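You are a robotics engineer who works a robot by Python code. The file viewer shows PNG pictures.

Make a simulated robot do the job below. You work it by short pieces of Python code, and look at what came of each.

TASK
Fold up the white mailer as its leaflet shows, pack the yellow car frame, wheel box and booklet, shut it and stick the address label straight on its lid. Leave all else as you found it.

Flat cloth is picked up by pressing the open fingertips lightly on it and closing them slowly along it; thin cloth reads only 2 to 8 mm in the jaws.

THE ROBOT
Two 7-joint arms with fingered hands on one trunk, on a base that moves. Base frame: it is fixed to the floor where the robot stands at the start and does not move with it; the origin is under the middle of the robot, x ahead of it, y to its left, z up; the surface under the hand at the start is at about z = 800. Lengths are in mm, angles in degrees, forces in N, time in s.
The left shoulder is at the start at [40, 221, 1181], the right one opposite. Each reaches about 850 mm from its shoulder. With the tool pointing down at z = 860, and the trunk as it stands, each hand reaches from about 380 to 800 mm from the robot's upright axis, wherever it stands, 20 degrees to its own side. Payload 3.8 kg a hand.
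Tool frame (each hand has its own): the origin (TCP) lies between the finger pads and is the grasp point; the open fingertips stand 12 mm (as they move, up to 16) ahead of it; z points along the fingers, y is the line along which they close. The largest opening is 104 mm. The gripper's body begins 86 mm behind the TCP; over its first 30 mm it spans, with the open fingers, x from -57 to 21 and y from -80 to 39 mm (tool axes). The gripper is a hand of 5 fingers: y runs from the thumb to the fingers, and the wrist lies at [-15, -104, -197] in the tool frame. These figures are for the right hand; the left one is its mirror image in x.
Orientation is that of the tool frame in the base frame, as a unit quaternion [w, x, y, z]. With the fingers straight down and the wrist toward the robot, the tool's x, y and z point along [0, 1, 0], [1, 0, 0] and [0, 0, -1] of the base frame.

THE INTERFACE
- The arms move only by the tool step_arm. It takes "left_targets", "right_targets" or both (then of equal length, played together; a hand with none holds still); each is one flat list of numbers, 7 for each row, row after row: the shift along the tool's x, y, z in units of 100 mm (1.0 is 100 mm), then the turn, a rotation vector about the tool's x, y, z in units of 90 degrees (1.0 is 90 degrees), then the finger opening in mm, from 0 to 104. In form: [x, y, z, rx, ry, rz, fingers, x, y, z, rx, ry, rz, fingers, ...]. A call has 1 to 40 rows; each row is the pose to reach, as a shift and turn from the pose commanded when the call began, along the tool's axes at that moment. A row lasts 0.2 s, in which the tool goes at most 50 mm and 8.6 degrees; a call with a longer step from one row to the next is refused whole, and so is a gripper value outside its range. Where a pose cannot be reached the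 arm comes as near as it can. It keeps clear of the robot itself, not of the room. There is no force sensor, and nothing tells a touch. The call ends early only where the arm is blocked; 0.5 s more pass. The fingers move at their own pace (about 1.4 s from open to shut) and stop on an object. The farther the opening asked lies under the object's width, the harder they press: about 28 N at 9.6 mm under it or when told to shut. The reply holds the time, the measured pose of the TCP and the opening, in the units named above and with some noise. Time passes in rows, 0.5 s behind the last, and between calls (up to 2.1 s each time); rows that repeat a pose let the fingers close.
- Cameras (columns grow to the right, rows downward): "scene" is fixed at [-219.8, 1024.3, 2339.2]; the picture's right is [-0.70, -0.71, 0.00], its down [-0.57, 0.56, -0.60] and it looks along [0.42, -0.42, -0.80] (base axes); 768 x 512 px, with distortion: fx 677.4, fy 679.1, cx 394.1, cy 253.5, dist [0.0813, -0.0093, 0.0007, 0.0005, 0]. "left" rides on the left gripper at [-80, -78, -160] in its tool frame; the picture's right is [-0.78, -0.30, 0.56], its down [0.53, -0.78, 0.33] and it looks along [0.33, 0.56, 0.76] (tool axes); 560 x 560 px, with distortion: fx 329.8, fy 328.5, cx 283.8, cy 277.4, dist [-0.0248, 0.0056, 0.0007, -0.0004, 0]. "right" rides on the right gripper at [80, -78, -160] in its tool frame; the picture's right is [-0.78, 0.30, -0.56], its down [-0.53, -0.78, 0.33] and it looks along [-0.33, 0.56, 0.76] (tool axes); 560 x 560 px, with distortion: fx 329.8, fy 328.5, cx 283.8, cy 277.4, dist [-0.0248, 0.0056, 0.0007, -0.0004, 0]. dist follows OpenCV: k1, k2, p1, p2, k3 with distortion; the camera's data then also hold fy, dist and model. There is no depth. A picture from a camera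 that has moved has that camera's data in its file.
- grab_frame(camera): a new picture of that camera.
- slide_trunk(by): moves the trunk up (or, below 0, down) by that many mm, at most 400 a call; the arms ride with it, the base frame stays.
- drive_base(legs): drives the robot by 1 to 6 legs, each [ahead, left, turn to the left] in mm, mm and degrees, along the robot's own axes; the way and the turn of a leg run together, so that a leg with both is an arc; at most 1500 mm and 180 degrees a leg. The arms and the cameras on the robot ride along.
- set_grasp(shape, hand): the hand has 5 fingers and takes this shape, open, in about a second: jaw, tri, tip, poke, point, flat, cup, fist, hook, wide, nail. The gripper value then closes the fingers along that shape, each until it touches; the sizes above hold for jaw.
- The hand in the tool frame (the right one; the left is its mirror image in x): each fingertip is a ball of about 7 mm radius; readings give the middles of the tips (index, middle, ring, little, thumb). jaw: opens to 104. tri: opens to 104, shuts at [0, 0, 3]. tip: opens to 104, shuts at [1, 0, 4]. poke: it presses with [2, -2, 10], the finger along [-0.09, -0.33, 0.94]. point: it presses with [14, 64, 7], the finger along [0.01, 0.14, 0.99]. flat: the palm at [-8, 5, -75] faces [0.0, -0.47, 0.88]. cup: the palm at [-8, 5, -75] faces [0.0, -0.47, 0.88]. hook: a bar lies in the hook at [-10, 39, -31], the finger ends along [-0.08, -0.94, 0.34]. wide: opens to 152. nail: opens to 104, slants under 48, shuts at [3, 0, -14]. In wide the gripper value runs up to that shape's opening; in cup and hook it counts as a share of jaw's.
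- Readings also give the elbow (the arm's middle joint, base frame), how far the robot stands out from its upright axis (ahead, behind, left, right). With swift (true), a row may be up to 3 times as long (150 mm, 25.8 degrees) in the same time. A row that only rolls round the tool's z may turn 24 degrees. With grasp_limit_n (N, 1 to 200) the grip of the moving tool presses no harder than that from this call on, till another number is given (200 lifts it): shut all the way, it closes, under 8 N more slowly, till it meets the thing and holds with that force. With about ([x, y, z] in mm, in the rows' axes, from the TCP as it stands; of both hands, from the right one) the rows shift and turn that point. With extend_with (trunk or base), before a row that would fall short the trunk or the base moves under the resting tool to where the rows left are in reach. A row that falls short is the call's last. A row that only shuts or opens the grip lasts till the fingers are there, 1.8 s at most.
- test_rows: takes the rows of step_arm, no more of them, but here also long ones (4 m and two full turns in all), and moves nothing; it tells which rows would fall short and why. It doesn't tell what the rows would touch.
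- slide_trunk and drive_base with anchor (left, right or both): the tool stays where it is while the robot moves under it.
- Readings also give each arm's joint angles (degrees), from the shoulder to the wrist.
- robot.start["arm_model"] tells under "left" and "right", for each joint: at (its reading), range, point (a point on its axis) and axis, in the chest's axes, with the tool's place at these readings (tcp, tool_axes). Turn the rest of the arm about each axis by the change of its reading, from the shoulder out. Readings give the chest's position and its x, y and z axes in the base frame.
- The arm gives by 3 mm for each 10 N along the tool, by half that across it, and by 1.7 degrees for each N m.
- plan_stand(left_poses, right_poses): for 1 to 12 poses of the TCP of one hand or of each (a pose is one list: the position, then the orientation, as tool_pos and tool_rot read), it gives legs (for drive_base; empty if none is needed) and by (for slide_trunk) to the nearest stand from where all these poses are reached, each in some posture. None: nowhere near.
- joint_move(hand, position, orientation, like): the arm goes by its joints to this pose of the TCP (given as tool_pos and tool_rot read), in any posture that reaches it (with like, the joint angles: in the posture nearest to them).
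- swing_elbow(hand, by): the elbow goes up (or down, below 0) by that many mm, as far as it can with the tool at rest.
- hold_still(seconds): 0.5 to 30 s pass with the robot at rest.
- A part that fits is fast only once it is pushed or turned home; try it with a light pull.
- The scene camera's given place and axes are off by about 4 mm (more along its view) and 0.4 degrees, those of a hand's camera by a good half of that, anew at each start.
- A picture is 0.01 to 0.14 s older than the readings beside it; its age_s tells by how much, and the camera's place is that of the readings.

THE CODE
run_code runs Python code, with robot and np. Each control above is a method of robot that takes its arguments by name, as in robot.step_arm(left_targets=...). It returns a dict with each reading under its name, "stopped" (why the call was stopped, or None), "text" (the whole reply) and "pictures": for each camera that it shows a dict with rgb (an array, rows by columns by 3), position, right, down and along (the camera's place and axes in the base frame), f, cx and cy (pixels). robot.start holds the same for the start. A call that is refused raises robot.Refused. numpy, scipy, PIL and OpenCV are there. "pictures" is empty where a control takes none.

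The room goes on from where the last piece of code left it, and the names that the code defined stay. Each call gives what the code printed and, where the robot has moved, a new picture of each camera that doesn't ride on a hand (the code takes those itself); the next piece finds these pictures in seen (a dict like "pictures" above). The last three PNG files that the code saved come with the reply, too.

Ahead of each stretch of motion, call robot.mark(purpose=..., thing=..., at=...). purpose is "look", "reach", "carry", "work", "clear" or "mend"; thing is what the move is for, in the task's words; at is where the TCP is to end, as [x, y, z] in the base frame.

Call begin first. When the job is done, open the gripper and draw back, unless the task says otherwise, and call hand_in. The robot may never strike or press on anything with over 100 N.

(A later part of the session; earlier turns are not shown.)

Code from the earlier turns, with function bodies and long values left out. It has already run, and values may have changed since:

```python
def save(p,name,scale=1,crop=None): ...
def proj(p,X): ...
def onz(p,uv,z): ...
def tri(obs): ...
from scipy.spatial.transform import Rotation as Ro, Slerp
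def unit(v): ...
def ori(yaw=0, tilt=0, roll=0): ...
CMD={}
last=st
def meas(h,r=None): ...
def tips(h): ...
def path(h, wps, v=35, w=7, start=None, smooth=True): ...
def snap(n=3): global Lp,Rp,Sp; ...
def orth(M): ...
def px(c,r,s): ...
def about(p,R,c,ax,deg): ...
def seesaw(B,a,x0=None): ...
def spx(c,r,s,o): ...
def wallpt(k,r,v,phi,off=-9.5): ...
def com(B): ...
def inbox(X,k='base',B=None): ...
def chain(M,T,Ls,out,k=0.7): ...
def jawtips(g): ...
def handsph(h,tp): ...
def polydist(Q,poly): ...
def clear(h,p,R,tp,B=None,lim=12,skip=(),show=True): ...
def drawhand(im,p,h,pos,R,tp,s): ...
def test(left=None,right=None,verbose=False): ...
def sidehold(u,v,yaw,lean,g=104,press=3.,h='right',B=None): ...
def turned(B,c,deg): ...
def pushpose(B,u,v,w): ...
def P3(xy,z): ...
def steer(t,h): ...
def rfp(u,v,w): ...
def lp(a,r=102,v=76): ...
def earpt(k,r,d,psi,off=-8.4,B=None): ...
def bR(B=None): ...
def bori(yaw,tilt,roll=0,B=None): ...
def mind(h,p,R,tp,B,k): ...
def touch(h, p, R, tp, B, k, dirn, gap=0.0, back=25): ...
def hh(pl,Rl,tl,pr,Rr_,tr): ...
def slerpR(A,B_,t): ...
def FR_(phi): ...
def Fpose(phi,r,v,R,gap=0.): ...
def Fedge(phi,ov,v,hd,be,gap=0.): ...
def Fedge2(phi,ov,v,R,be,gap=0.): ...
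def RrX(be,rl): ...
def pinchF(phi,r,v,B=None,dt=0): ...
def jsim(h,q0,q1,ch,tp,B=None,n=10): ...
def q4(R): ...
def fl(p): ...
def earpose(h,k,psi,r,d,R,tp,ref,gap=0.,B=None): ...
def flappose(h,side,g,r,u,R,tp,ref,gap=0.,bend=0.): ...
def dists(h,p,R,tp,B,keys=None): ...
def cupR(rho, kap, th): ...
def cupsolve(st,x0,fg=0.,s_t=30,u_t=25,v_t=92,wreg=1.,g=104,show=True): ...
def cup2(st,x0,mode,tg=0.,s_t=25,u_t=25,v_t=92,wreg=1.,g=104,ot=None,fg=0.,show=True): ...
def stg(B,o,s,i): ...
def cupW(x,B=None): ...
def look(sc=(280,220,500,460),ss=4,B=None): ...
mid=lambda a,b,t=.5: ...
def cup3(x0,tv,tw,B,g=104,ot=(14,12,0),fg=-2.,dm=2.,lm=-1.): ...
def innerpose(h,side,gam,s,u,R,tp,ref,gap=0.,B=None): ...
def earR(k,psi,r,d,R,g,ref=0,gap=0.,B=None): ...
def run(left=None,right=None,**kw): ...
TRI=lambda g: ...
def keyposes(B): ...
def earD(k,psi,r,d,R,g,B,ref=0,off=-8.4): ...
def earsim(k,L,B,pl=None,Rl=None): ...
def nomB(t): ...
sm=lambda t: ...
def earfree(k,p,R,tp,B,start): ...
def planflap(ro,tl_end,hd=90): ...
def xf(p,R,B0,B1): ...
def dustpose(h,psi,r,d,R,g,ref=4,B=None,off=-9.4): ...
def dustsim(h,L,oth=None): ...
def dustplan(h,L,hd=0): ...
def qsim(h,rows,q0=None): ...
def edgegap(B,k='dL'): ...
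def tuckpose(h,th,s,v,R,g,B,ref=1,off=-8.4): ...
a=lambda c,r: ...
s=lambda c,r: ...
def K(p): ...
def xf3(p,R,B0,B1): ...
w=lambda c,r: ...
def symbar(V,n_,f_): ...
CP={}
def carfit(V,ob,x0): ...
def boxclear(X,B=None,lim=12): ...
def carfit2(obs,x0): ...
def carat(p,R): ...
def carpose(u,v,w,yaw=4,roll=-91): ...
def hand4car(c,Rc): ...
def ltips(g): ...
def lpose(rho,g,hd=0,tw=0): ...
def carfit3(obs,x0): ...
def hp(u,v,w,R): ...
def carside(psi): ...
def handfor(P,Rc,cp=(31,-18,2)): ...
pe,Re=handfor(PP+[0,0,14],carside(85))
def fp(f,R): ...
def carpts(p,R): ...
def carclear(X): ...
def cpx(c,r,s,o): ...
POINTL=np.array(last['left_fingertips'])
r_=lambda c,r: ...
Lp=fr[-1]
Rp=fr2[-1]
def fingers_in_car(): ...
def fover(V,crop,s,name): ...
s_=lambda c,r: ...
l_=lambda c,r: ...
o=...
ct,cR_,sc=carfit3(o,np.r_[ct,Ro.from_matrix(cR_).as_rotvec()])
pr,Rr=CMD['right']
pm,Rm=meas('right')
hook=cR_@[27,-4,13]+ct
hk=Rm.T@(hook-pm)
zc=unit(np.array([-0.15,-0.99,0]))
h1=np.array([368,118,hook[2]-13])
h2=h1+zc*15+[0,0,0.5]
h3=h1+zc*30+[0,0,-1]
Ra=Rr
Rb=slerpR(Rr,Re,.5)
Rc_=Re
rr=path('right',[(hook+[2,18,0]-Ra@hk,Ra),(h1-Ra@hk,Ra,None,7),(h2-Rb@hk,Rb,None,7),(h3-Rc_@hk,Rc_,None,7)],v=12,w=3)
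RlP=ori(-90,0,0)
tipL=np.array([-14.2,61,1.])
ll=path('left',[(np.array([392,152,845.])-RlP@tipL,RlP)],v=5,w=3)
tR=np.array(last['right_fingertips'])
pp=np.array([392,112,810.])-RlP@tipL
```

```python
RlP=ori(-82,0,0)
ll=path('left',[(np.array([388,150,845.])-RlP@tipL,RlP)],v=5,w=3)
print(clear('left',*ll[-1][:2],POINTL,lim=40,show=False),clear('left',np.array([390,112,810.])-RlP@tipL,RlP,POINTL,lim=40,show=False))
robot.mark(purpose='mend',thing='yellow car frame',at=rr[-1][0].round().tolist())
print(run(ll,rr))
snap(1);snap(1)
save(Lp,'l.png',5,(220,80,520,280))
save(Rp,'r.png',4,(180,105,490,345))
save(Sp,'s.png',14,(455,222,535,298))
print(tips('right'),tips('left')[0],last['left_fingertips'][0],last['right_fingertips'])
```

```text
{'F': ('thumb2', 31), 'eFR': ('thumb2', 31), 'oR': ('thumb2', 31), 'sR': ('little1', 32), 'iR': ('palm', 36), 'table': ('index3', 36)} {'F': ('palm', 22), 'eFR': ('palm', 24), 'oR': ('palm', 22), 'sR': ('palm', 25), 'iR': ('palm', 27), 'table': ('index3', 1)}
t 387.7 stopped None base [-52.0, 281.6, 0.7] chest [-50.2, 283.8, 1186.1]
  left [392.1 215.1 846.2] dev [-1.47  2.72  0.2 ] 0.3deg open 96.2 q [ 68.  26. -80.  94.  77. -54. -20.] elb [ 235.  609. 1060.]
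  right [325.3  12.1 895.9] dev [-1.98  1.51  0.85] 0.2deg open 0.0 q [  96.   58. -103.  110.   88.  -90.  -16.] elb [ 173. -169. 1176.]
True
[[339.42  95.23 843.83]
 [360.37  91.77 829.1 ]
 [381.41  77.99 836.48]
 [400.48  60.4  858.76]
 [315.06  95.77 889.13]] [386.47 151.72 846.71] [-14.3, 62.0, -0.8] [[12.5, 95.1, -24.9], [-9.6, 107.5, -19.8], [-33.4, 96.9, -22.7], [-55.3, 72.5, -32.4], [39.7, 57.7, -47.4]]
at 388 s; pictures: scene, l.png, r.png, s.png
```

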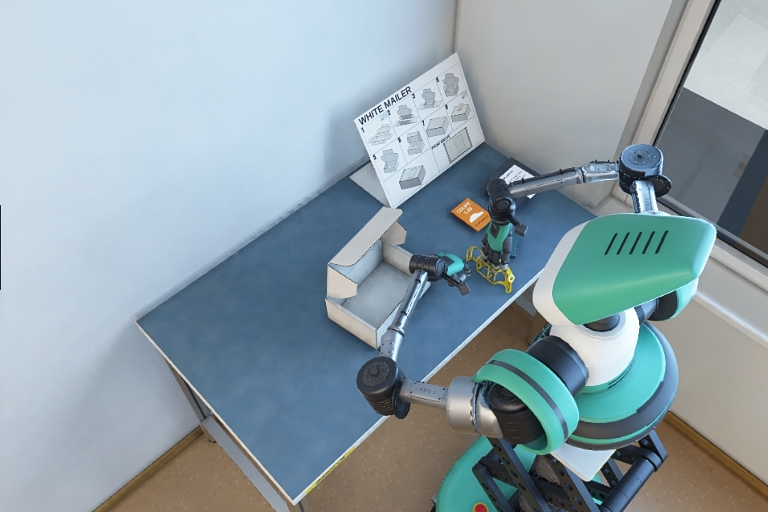

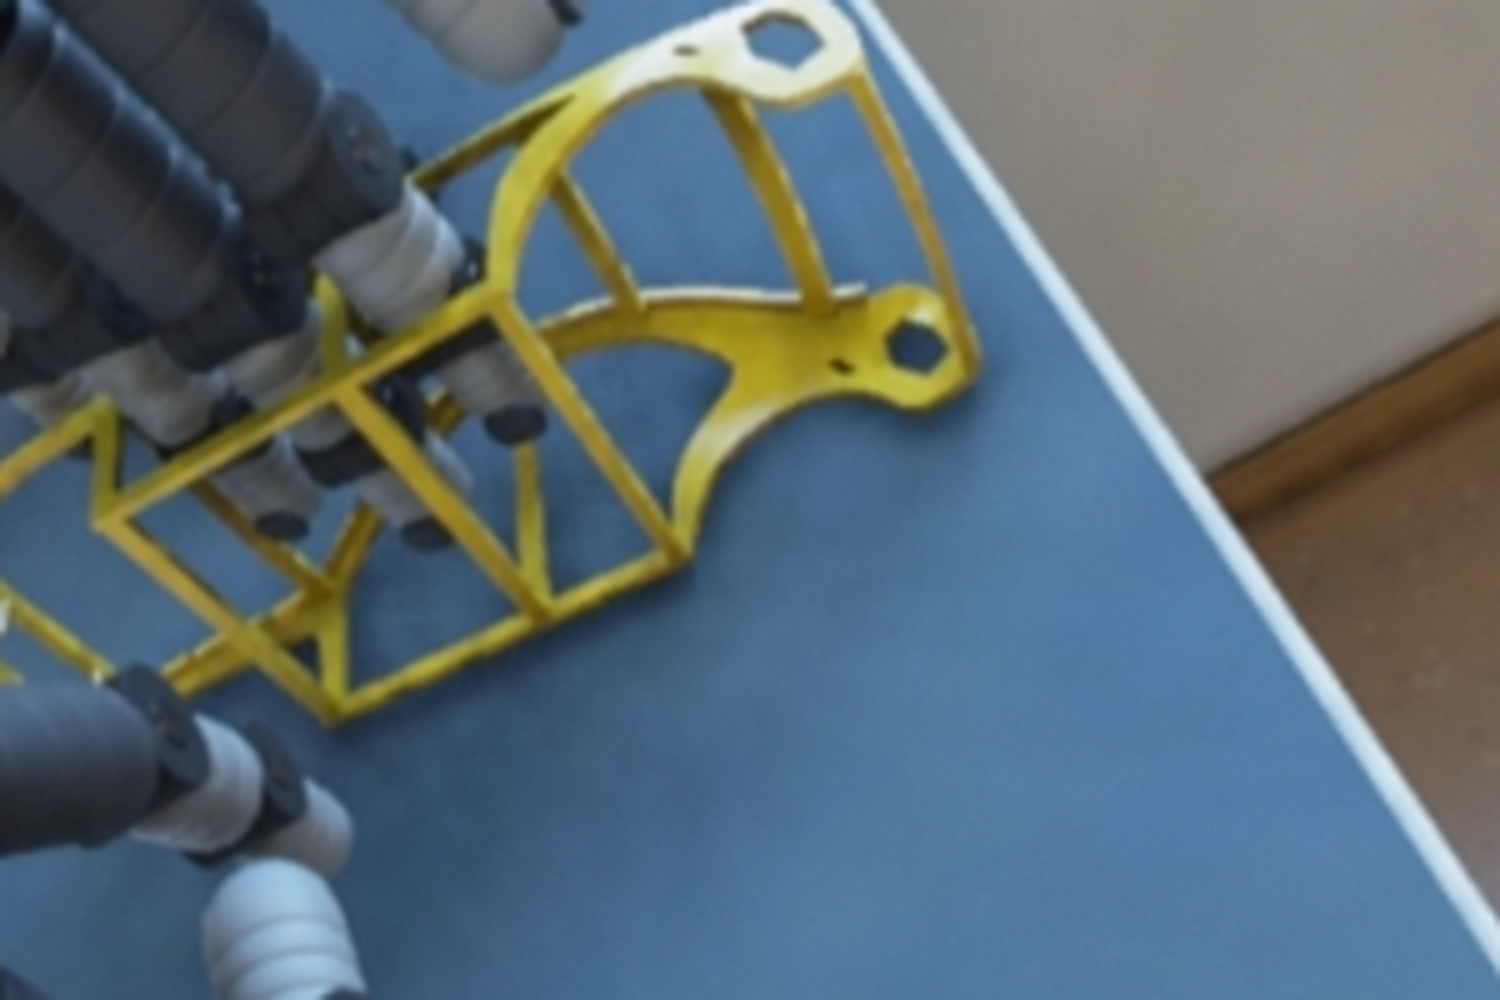

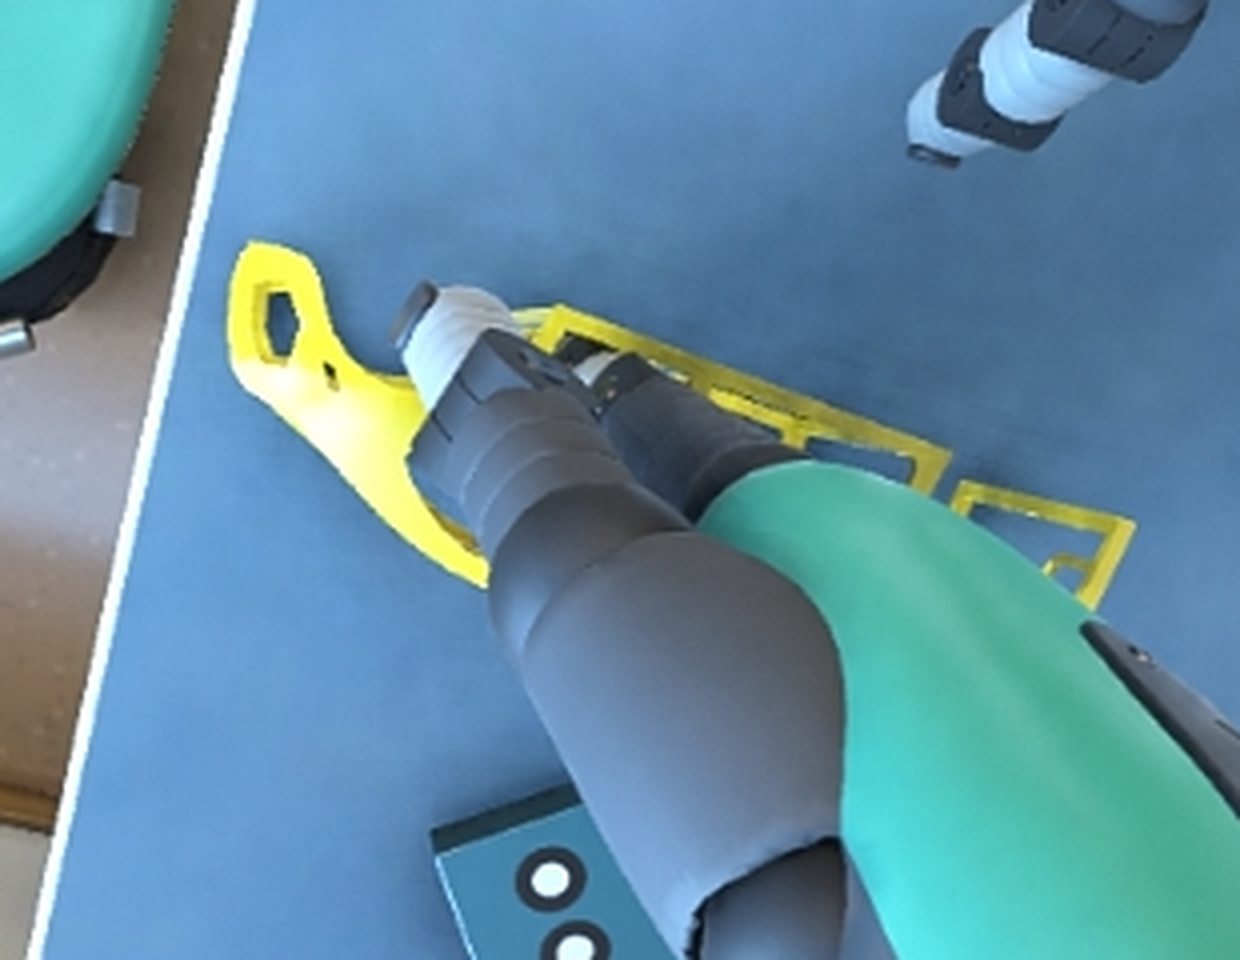

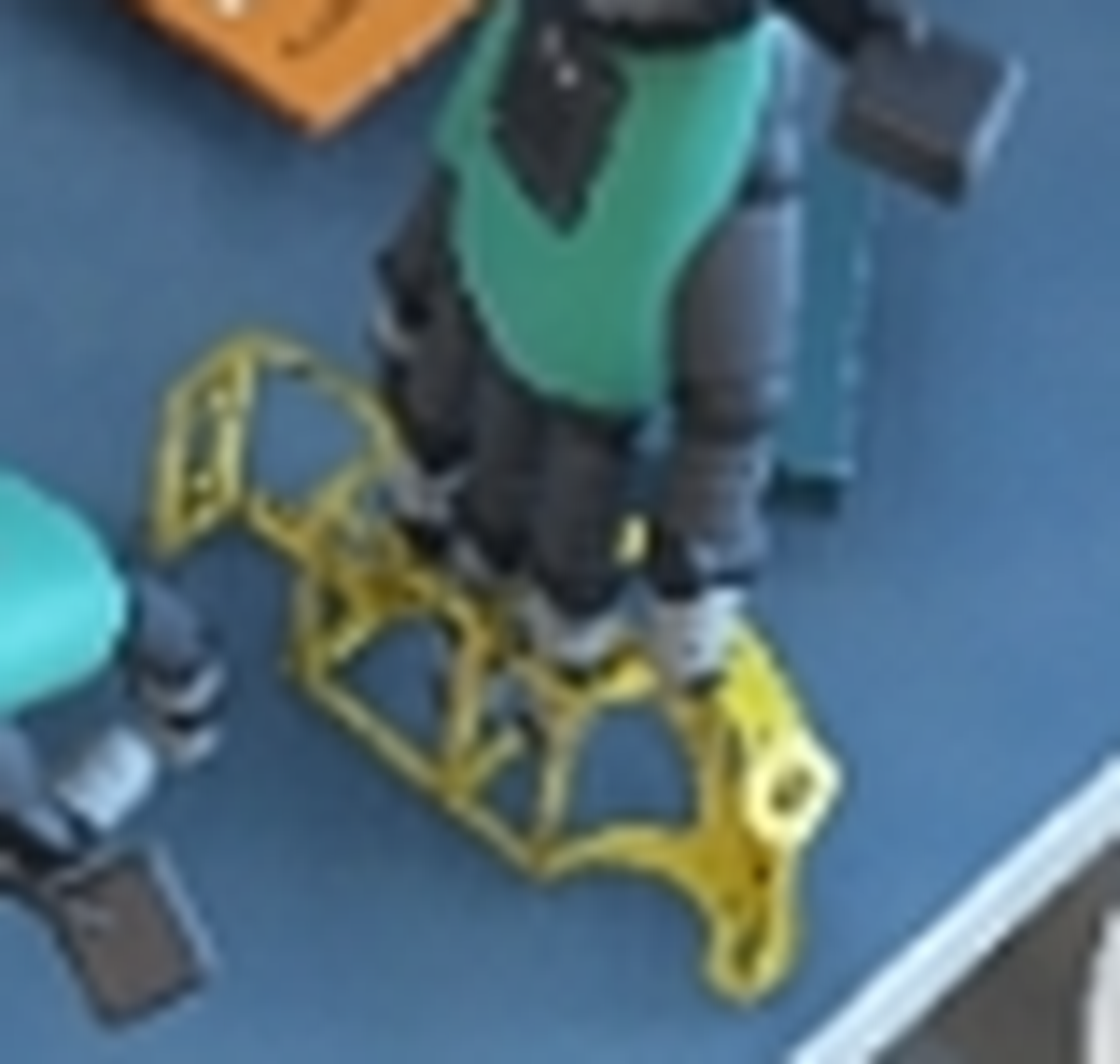

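```python
o=[(Lp,'sillRF',l_(495,300)),(Lp,'BbotF',l_(340,390)),(Lp,'sillFF',l_(105,520)),(Lp,'sillR',l_(680,552)),(Lp,'Bbot',l_(543,612)),(Lp,'sillF',l_(335,712)),(Lp,'bootN',l_(820,305)),(Lp,'rrN',l_(635,305)),
(Rp,'sillRF',r_(562,312)),(Rp,'sillFF',r_(940,460)),(Rp,'noseF',r_(1128,525)),(Rp,'noseN',r_(965,490)),
(Sp,'sillR',s_(545,870)),(Sp,'Bbot',s_(455,792)),(Sp,'sillF',s_(305,675)),(Sp,'noseN',s_(165,545)),(Sp,'noseF',s_(165,420)),(Sp,'sillRF',s_(568,710))]
ct,cR_,sc=carfit3(o,np.r_[ct,Ro.from_matrix(cR_).as_rotvec()])
print(ct,cR_)
for k in CP: print(k,(cR_@(CP[k]*sc)+ct).round(1),end='; ')
print()
for k,v in fingers_in_car().items(): print(k,v.round(0).tolist())
for V,k,c in o:
    if k in ('sillR','Bbot','sillF'): print(k,onz(V,c,801.8))
print('tri tip',tri([(Rp,r_(940,125)),(Lp,l_(305,828))]),tips('left')[0])
```

```text
res [ 1.7 -2.9 -0.3  1.1 -1.2  1.7  0.7 -0.1 -2.1  1.9 -0.1  3.7 -2.9 -1.7 -2.2 -0.6 -1.3 -2.  -1.1 -3.  -2.3  3.6 -2.1 -0.5 -1.6  0.7 -1.9 -0.1 -1.5 -0.5 -0.1
 -0.6  2.2 -4.4 -0.2 -0.6] scale 1.023
[358.64 101.25 831.66] [[-0.03 -1.   -0.07]
 [ 0.01  0.07 -1.  ]
 [ 1.   -0.03  0.01]]
rrN [324.6  60.8 812.6]; rrF [324.3  61.1 849.6]; bootN [300.4  76.2 806.7]; bootF [298.8  76.6 853.5]; frN [359.5  58.  814. ]; frF [364.6  57.9 850.1]; sillR [333.7 101.6 799.2]; Bbot [359.8  99.9 801.4]; sillF [399.7  97.3 800.7]; Btop [349.8  58.2 810.5]; front [434.4  73.5 802.3]; sillRF [331.8 102.2 862.6]; BbotF [357.9 100.5 862. ]; sillFF [397.8  97.9 865.1]; BtopF [348.5  58.6 853. ]; noseF [435.   92.4 864.7]; tailF [283.  102.3 859.1]; noseN [436.9  91.8 803.4]; tailN [284.8 101.8 799.8]; 
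index [[98.0, 6.0, 18.0], [56.0, 8.0, 1.0], [29.0, 14.0, 2.0], [13.0, 18.0, 7.0]]
middle [[91.0, -12.0, 24.0], [44.0, -7.0, 17.0], [16.0, -4.0, 12.0], [-3.0, -2.0, 9.0]]
ring [[92.0, -30.0, 31.0], [48.0, -29.0, 19.0], [21.0, -27.0, 19.0], [4.0, -24.0, 22.0]]
little [[98.0, -46.0, 40.0], [62.0, -49.0, 28.0], [39.0, -47.0, 32.0], [25.0, -45.0, 38.0]]
sillR [[333.79 103.68 801.8 ]]
Bbot [[357.5   99.71 801.8 ]]
sillF [[398.2  94.7 801.8]]
sillR [[331.32  98.1  801.8 ]]
Bbot [[355.81  96.57 801.8 ]]
sillF [[395.23  96.36 801.8 ]]
tri tip (array([387.95, 148.01, 843.88]), [0.5, 0.5]) [386.47 151.72 846.71]
at 388 s; pictures: none, as the robot has not moved
```

```python
RlP=ori(-85,3,0);tipL=np.array([-14.3,62,-0.8])
t1=np.array([380,118,832.]);t2=np.array([379,99.5,818.])
ll=path('left',[(t1-RlP@tipL,RlP),(t2-RlP@tipL,RlP,None,8)],v=16,w=3)
tR=np.array(last['right_fingertips'])
print(len(ll),clear('left',*ll[-1][:2],POINTL,lim=30,show=False),hh(*ll[-1][:2],POINTL,*CMD['right'],tR))
robot.mark(purpose='mend',thing='yellow car frame',at=ll[-1][0].round().tolist())
print(run(ll,None))
snap(1);snap(1)
save(Lp,'l.png',6,(200,130,420,290))
save(Rp,'r.png',6,(280,130,480,270))
save(Sp,'s.png',14,(455,222,535,298))
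print(tips('right'),tips('left')[0],last['left_fingertips'][0],last['right_fingertips'])
```

```text
6 {'table': ('index3', 7)} (24, 'index2', 'ring2')
t 389.8 stopped None base [-52.0, 281.6, 0.7] chest [-50.1, 283.7, 1186.1]
  left [387.8 165.1 813.7] dev [-0.05  2.72 -0.26] 0.4deg open 96.2 q [ 65.  18. -81.  86.  76. -50. -25.] elb [ 235.  568. 1038.]
  right [325.4  11.6 895.8] dev [-1.88  1.01  0.75] 0.3deg open 0.0 q [  96.   59. -103.  110.   88.  -90.  -16.] elb [ 171. -171. 1172.]
True
[[339.87  94.67 843.11]
 [362.89  93.36 831.82]
 [381.57  80.44 837.02]
 [401.27  63.13 859.78]
 [315.01  95.26 889.05]] [379.24 102.16 817.46] [-14.3, 62.0, -0.8] [[11.9, 95.6, -24.6], [-11.0, 107.2, -23.9], [-32.5, 98.3, -25.1], [-54.8, 73.8, -35.5], [39.7, 57.7, -47.4]]
at 390 s; pictures: scene, l.png, r.png, s.png
```

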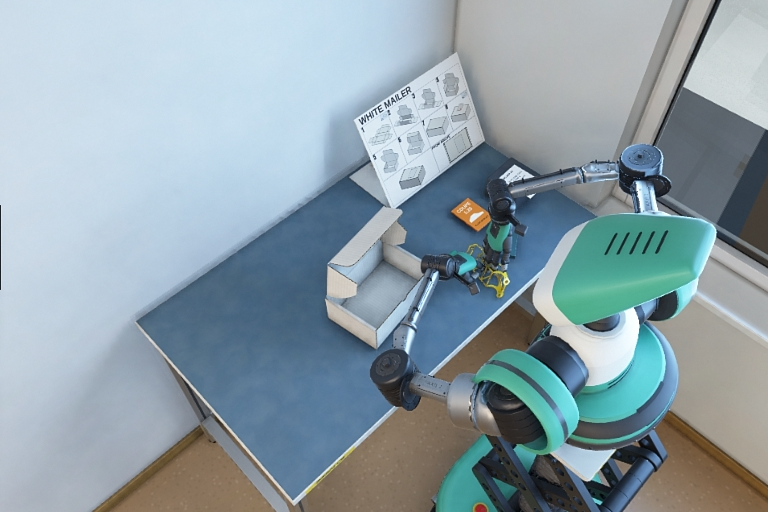

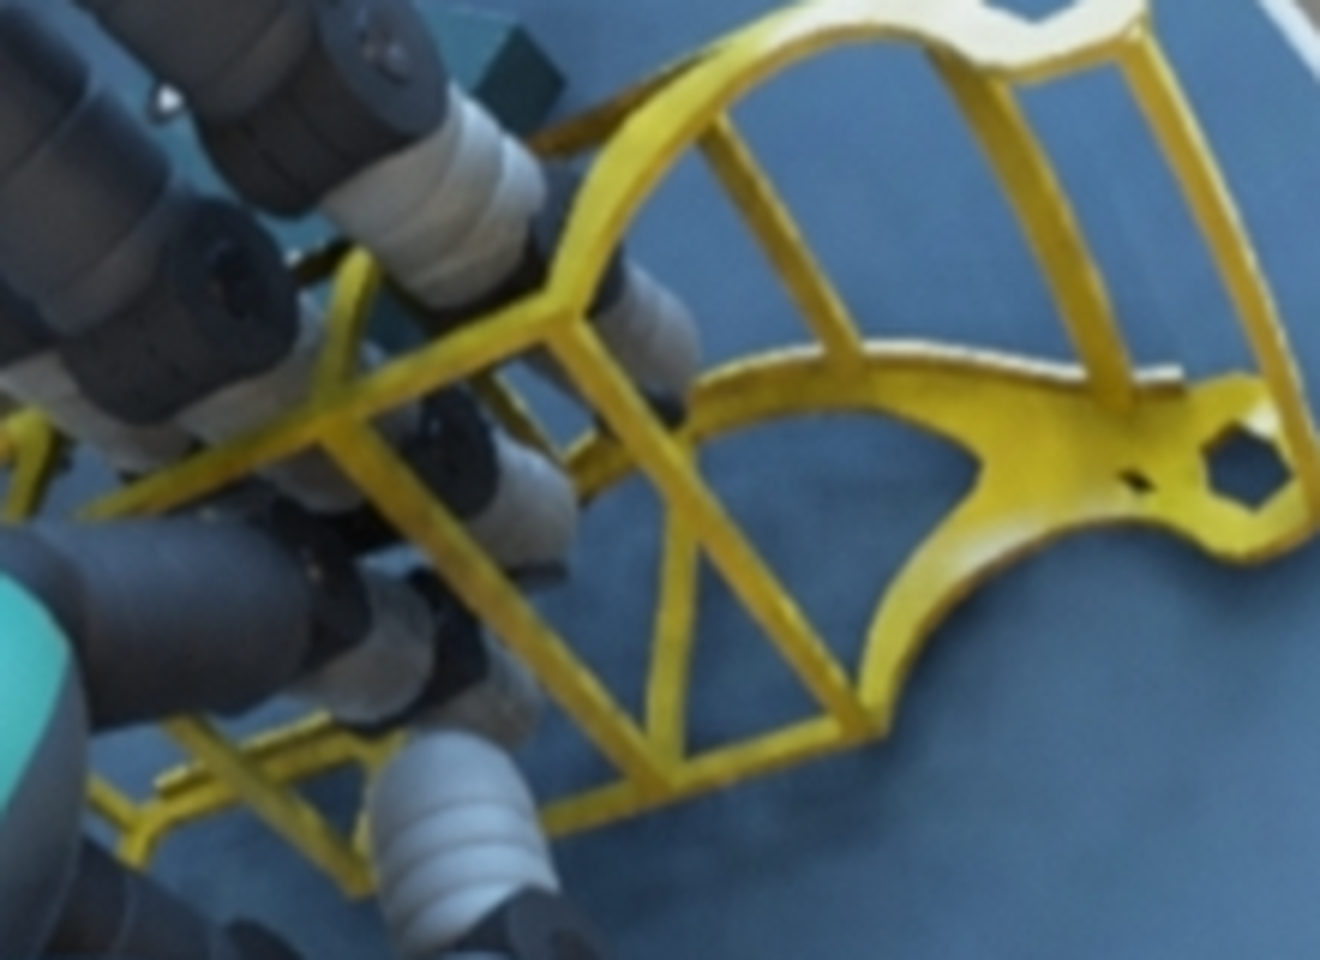

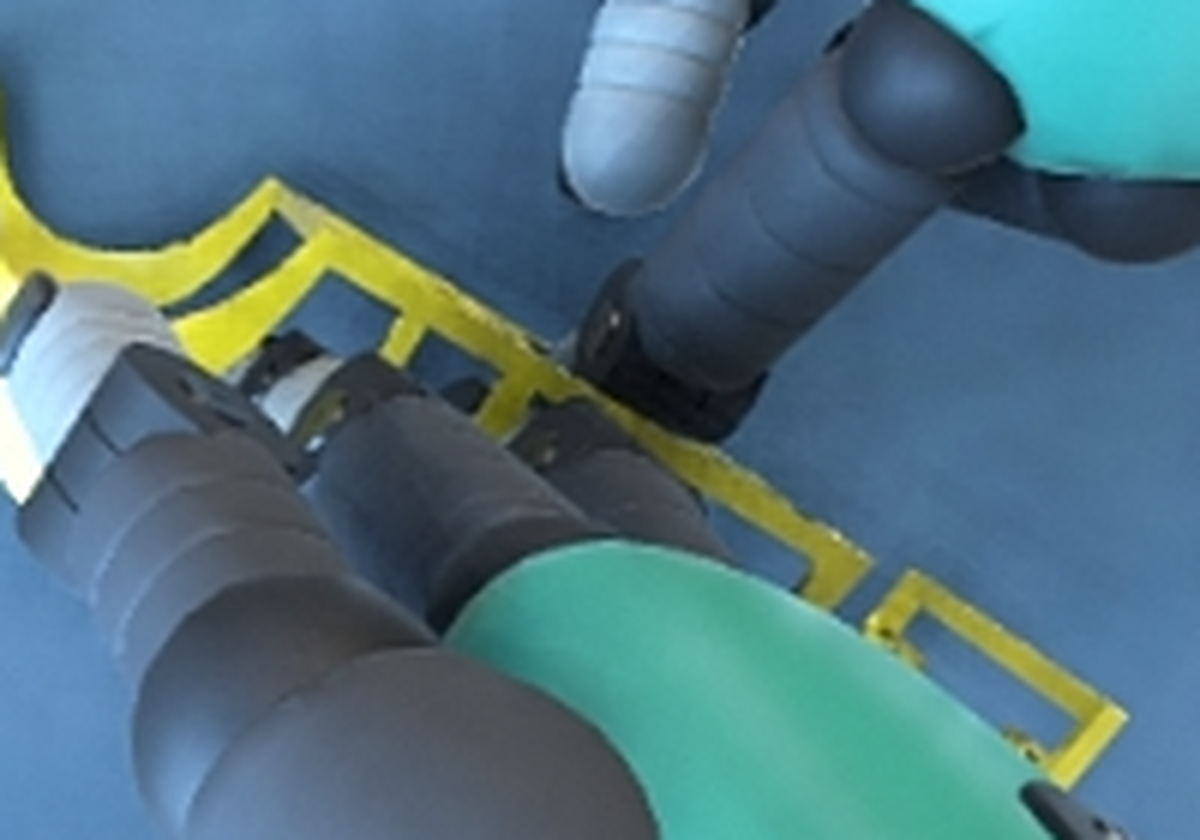

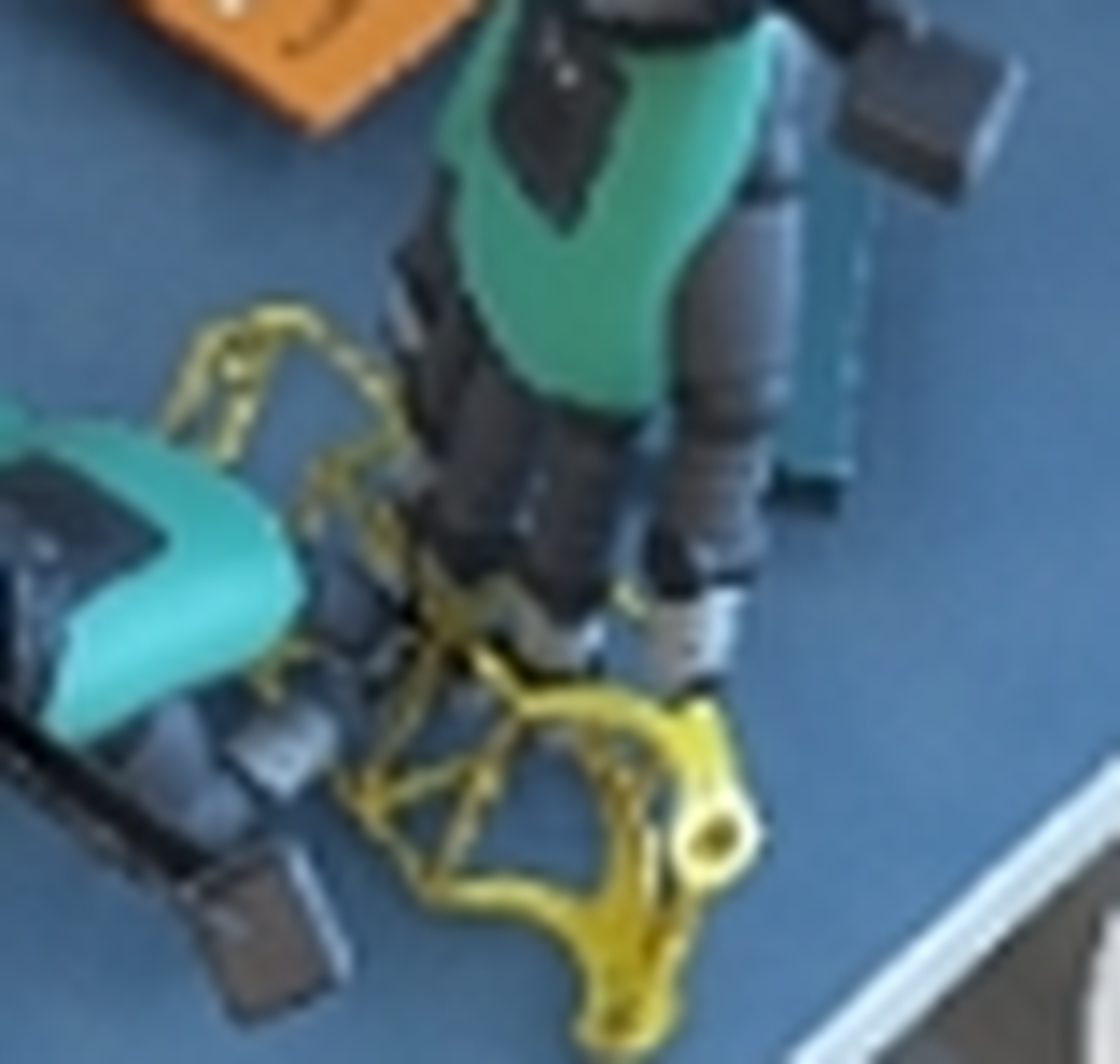

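```python
l_=lambda c,r:cpx(c,r,6,(200,130));r_=lambda c,r:cpx(c,r,6,(280,130))
o=[(Lp,'sillRF',l_(560,315)),(Lp,'BbotF',l_(335,425)),(Lp,'sillR',l_(868,728)),(Lp,'Bbot',l_(665,785)),(Lp,'sillF',l_(362,885)),(Lp,'bootN',l_(1112,400)),(Lp,'rrN',l_(850,365)),
(Rp,'sillRF',r_(328,240)),(Rp,'sillR',r_(275,188)),(Rp,'sillFF',r_(858,565)),(Rp,'noseF',r_(1115,718)),(Rp,'noseN',r_(918,582))]
ct,cR_,sc=carfit3(o,np.r_[ct,Ro.from_matrix(cR_).as_rotvec()])
print(ct,cR_)
for k in ('sillR','Bbot','sillF','sillRF','BbotF','sillFF','frN','front'): print(k,(cR_@(CP[k]*sc)+ct).round(1),end='; ')
print()
for V,k,c in o:
    if k in ('sillR','Bbot','sillF'): print(k,onz(V,c,802.5))
for k,v in fingers_in_car().items(): print(k,v.round(0).tolist())
print('left tip px',(proj(Lp,tips('left')[0])[0]+.5-[200,130])*6)
t0=robot.grab_frame(camera='left');print(t0['text'])
save(t0['pictures']['left'],'l.png',6,(200,130,420,290))
```

```text
res [ 0.6 -1.4 -2.8  1.7  0.2  1.  -3.7  2.3 -1.   3.1 -1.4 -1.5 -0.1 -0.3 -2.9 -0.9 -1.8  0.4 -1.  -3.  -1.4  1.8 -2.8  0.7] scale 1.038
[365.53 110.48 833.79] [[-0.09 -0.98 -0.2 ]
 [-0.13  0.21 -0.97]
 [ 0.99 -0.06 -0.14]]
sillR [342.5 119.1 800.3]; Bbot [368.3 113.3 803.3]; sillF [408.1 105.1 803.8]; sillRF [336.8 110.9 863.9]; BbotF [362.9 105.5 864. ]; sillFF [402.4  96.7 868.4]; frN [361.5  69.9 809.6]; front [439.6  76.2 803.2]; 
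sillR [[341.84 119.92 802.5 ]]
Bbot [[365.58 112.65 802.5 ]]
sillF [[407.6  101.96 802.5 ]]
sillR [[343.36 119.55 802.5 ]]
index [[99.0, 6.0, 15.0], [55.0, 11.0, 7.0], [29.0, 17.0, 11.0], [13.0, 21.0, 19.0]]
middle [[92.0, -13.0, 20.0], [46.0, -7.0, 19.0], [19.0, -3.0, 18.0], [0.0, -1.0, 17.0]]
ring [[93.0, -32.0, 23.0], [49.0, -29.0, 16.0], [22.0, -25.0, 20.0], [6.0, -22.0, 25.0]]
little [[100.0, -49.0, 29.0], [63.0, -49.0, 20.0], [41.0, -48.0, 26.0], [29.0, -46.0, 35.0]]
left tip px [472.45 718.82]
taken
at 391 s; pictures: l.png
```

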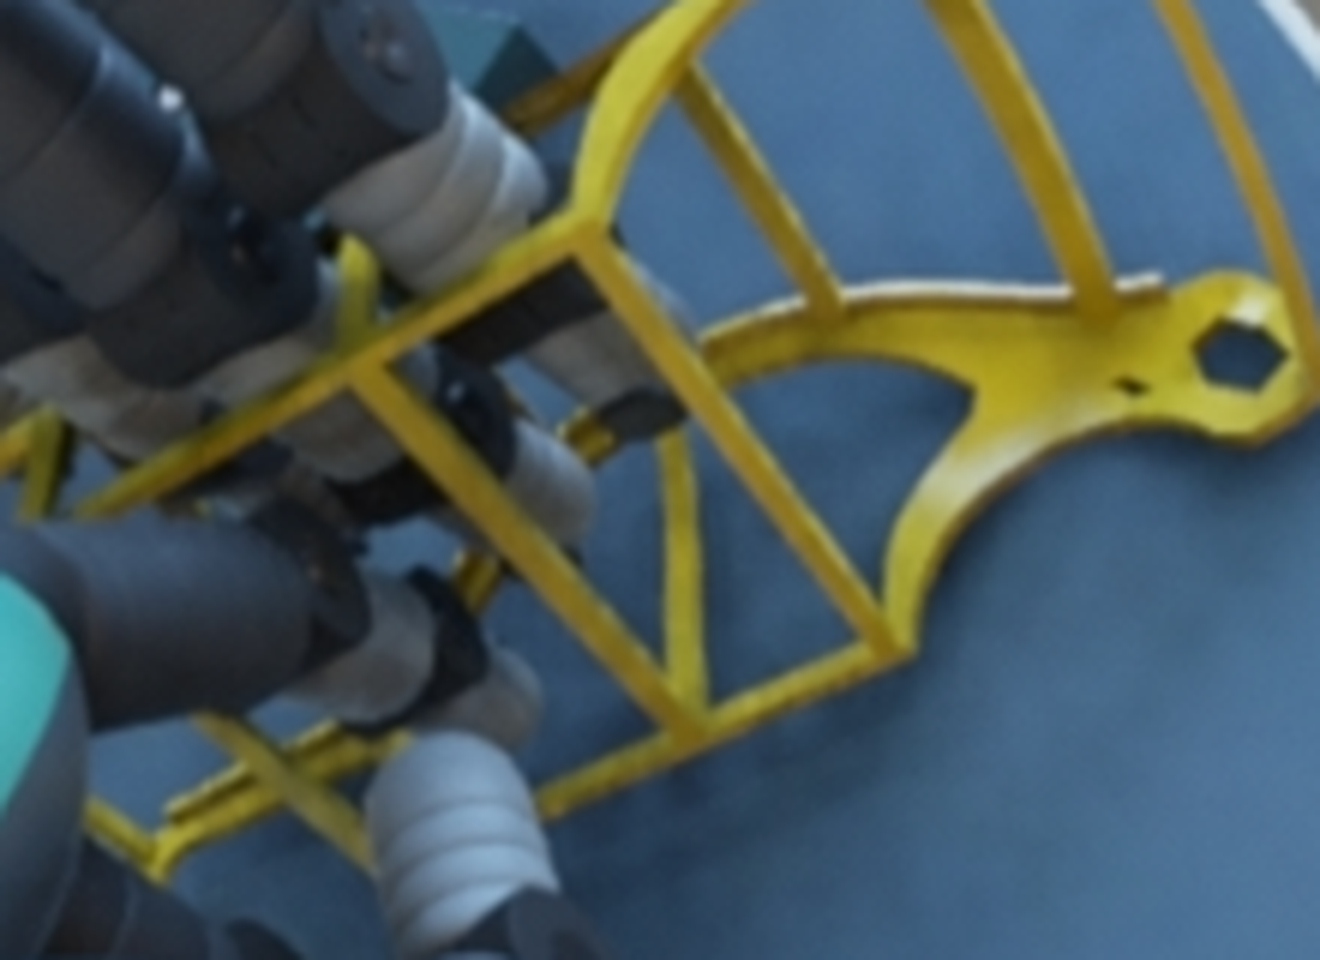

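```python
ll=[(np.array(t,float)-RlP@tipL,RlP,104) for t in ([380,98.5,812],[380.5,99,807.5],[381,101,804],[381,103,801])]
robot.mark(purpose='mend',thing='yellow car frame',at=ll[-1][0].round().tolist())
print(run(ll,None))
snap(1);A1=Lp;snap(1)
save(A1,'l0.png',6,(200,130,420,290))
save(Lp,'l.png',6,(200,130,420,290))
save(Rp,'r.png',6,(280,130,480,270))
print(tips('right'),tips('left')[0],last['left_fingertips'][0],last['right_fingertips'])
```

```text
t 391.9 stopped None base [-52.0, 281.6, 0.7] chest [-50.6, 284.1, 1186.1]
  left [389.2 167.5 799.1] dev [-0.65  1.62  2.14] 0.7deg open 0.0 q [ 63.  18. -81.  84.  77. -48. -28.] elb [ 231.  568. 1029.]
  right [325.1  12.  895.9] dev [-2.18  1.41  0.85] 0.3deg open 96.2 q [  96.   58. -103.  110.   88.  -90.  -16.] elb [ 171. -171. 1172.]
True
[[339.84  95.09 842.61]
 [360.29  88.61 829.5 ]
 [381.93  78.72 837.98]
 [402.15  65.29 860.24]
 [314.71  95.66 889.15]] [381.2  101.16 804.7 ] [-13.8, 65.6, -1.4] [[11.6, 96.1, -24.3], [-11.0, 105.2, -18.1], [-33.8, 96.4, -24.5], [-55.2, 74.9, -37.3], [39.7, 57.7, -47.4]]
at 392 s; pictures: scene, l0.png, l.png, r.png
```

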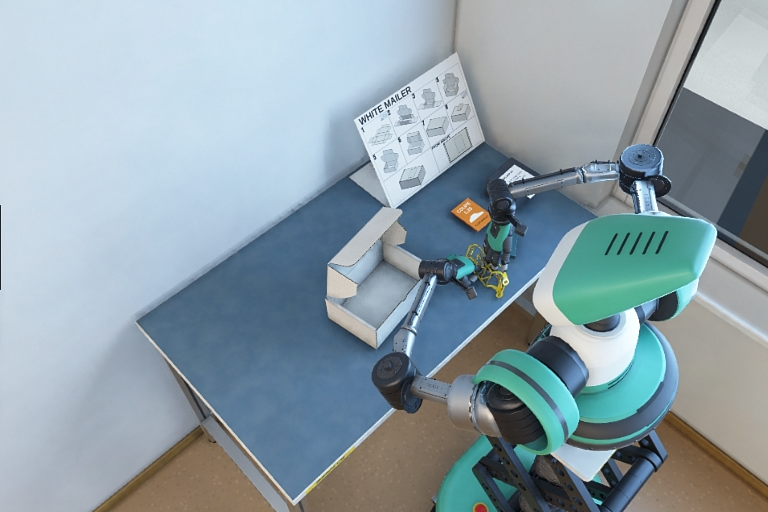

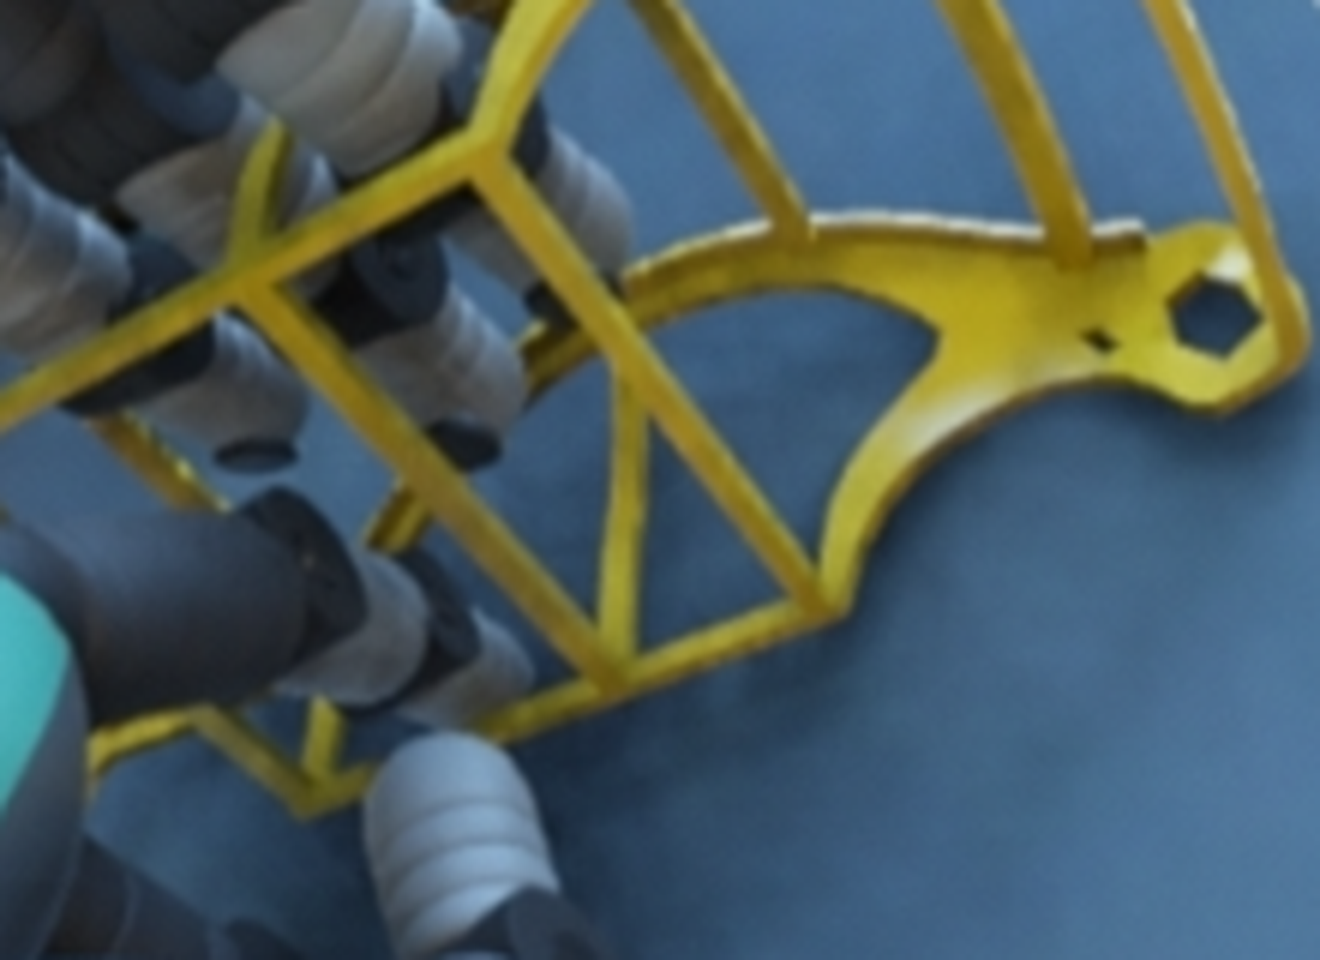

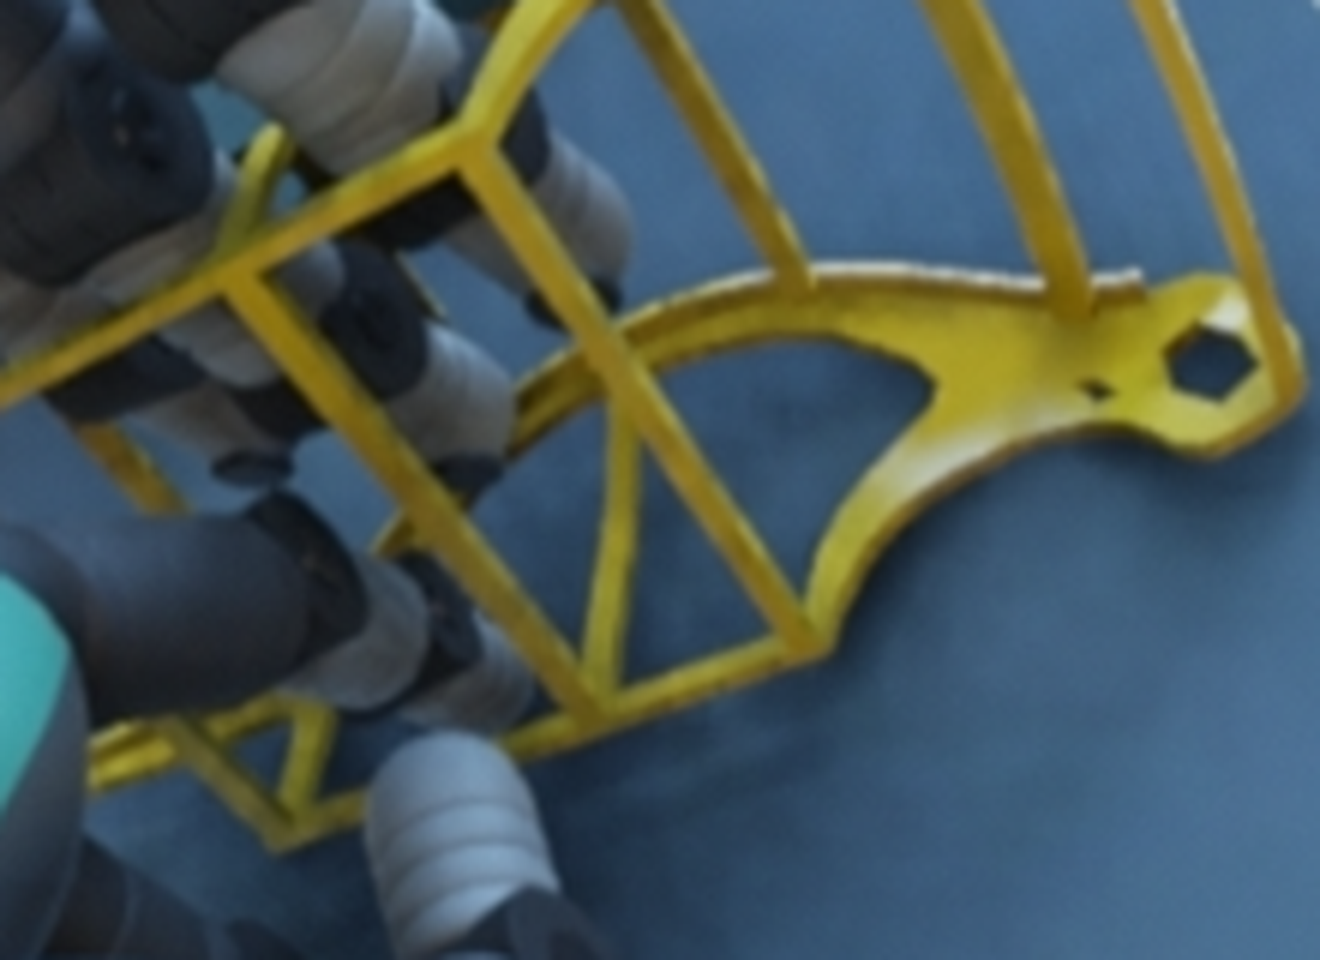

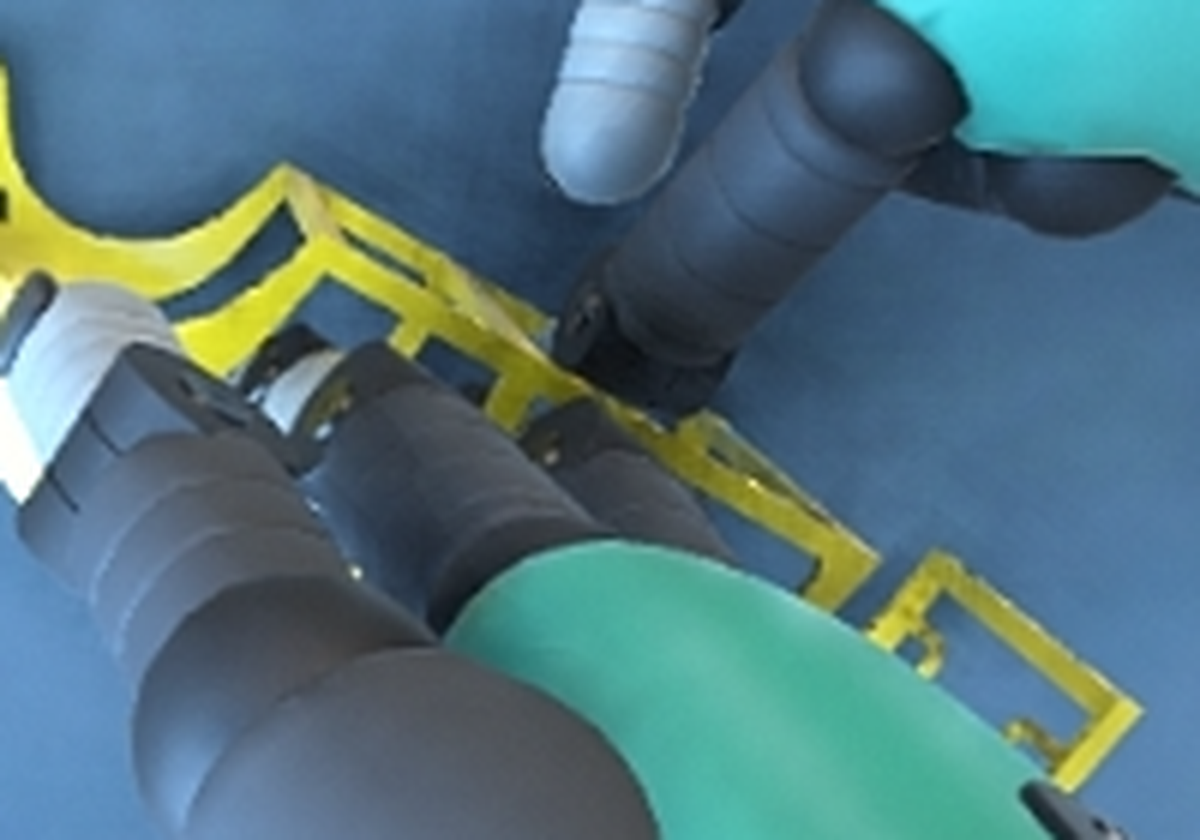

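```python
pl,Rl=CMD['left'];pr,Rr=CMD['right']
ll=path('left',[(pl+[0,-1,-6],Rl)],v=3)
d=unit(np.array([-.12,-.42,.9]))
rr=[(pr,Rr,104)]*1+path('right',[(pr+[0,-4,0],Rr),(pr+[0,-4,0]+d*11,Rr)],v=3)
robot.mark(purpose='mend',thing='yellow car frame',at=rr[-1][0].round().tolist())
print(run(ll,rr))
snap(1);A1=Lp;snap(1)
save(A1,'l0.png',6,(200,110,420,280))
save(Lp,'l.png',6,(200,110,420,280))
save(Rp,'r.png',6,(280,130,480,270))
print(tips('right'),tips('left')[0],last['left_fingertips'][0],last['right_fingertips'])
```

```text
t 394.0 stopped None base [-52.0, 281.7, 0.7] chest [-50.3, 282.7, 1185.6]
  left [388.3 164.2 798.7] dev [-1.55 -0.68  7.74] 1.7deg open 0.0 q [ 63.  18. -81.  84.  78. -46. -28.] elb [ 232.  566. 1032.]
  right [324.2   3.  905.2] dev [-1.76  1.02  0.26] 0.4deg open 96.2 q [  96.   60. -102.  111.   88.  -91.  -17.] elb [ 166. -175. 1176.]
True
[[338.75  86.13 851.92]
 [359.69  80.53 838.31]
 [378.24  70.18 845.7 ]
 [400.25  55.98 867.1 ]
 [313.65  86.64 898.48]] [379.73 101.23 803.19] [-14.2, 62.1, 0.6] [[11.6, 96.1, -24.3], [-11.2, 106.2, -18.5], [-31.4, 97.3, -22.8], [-54.8, 76.2, -35.1], [39.7, 57.7, -47.4]]
at 394 s; pictures: scene, l0.png, l.png, r.png
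```

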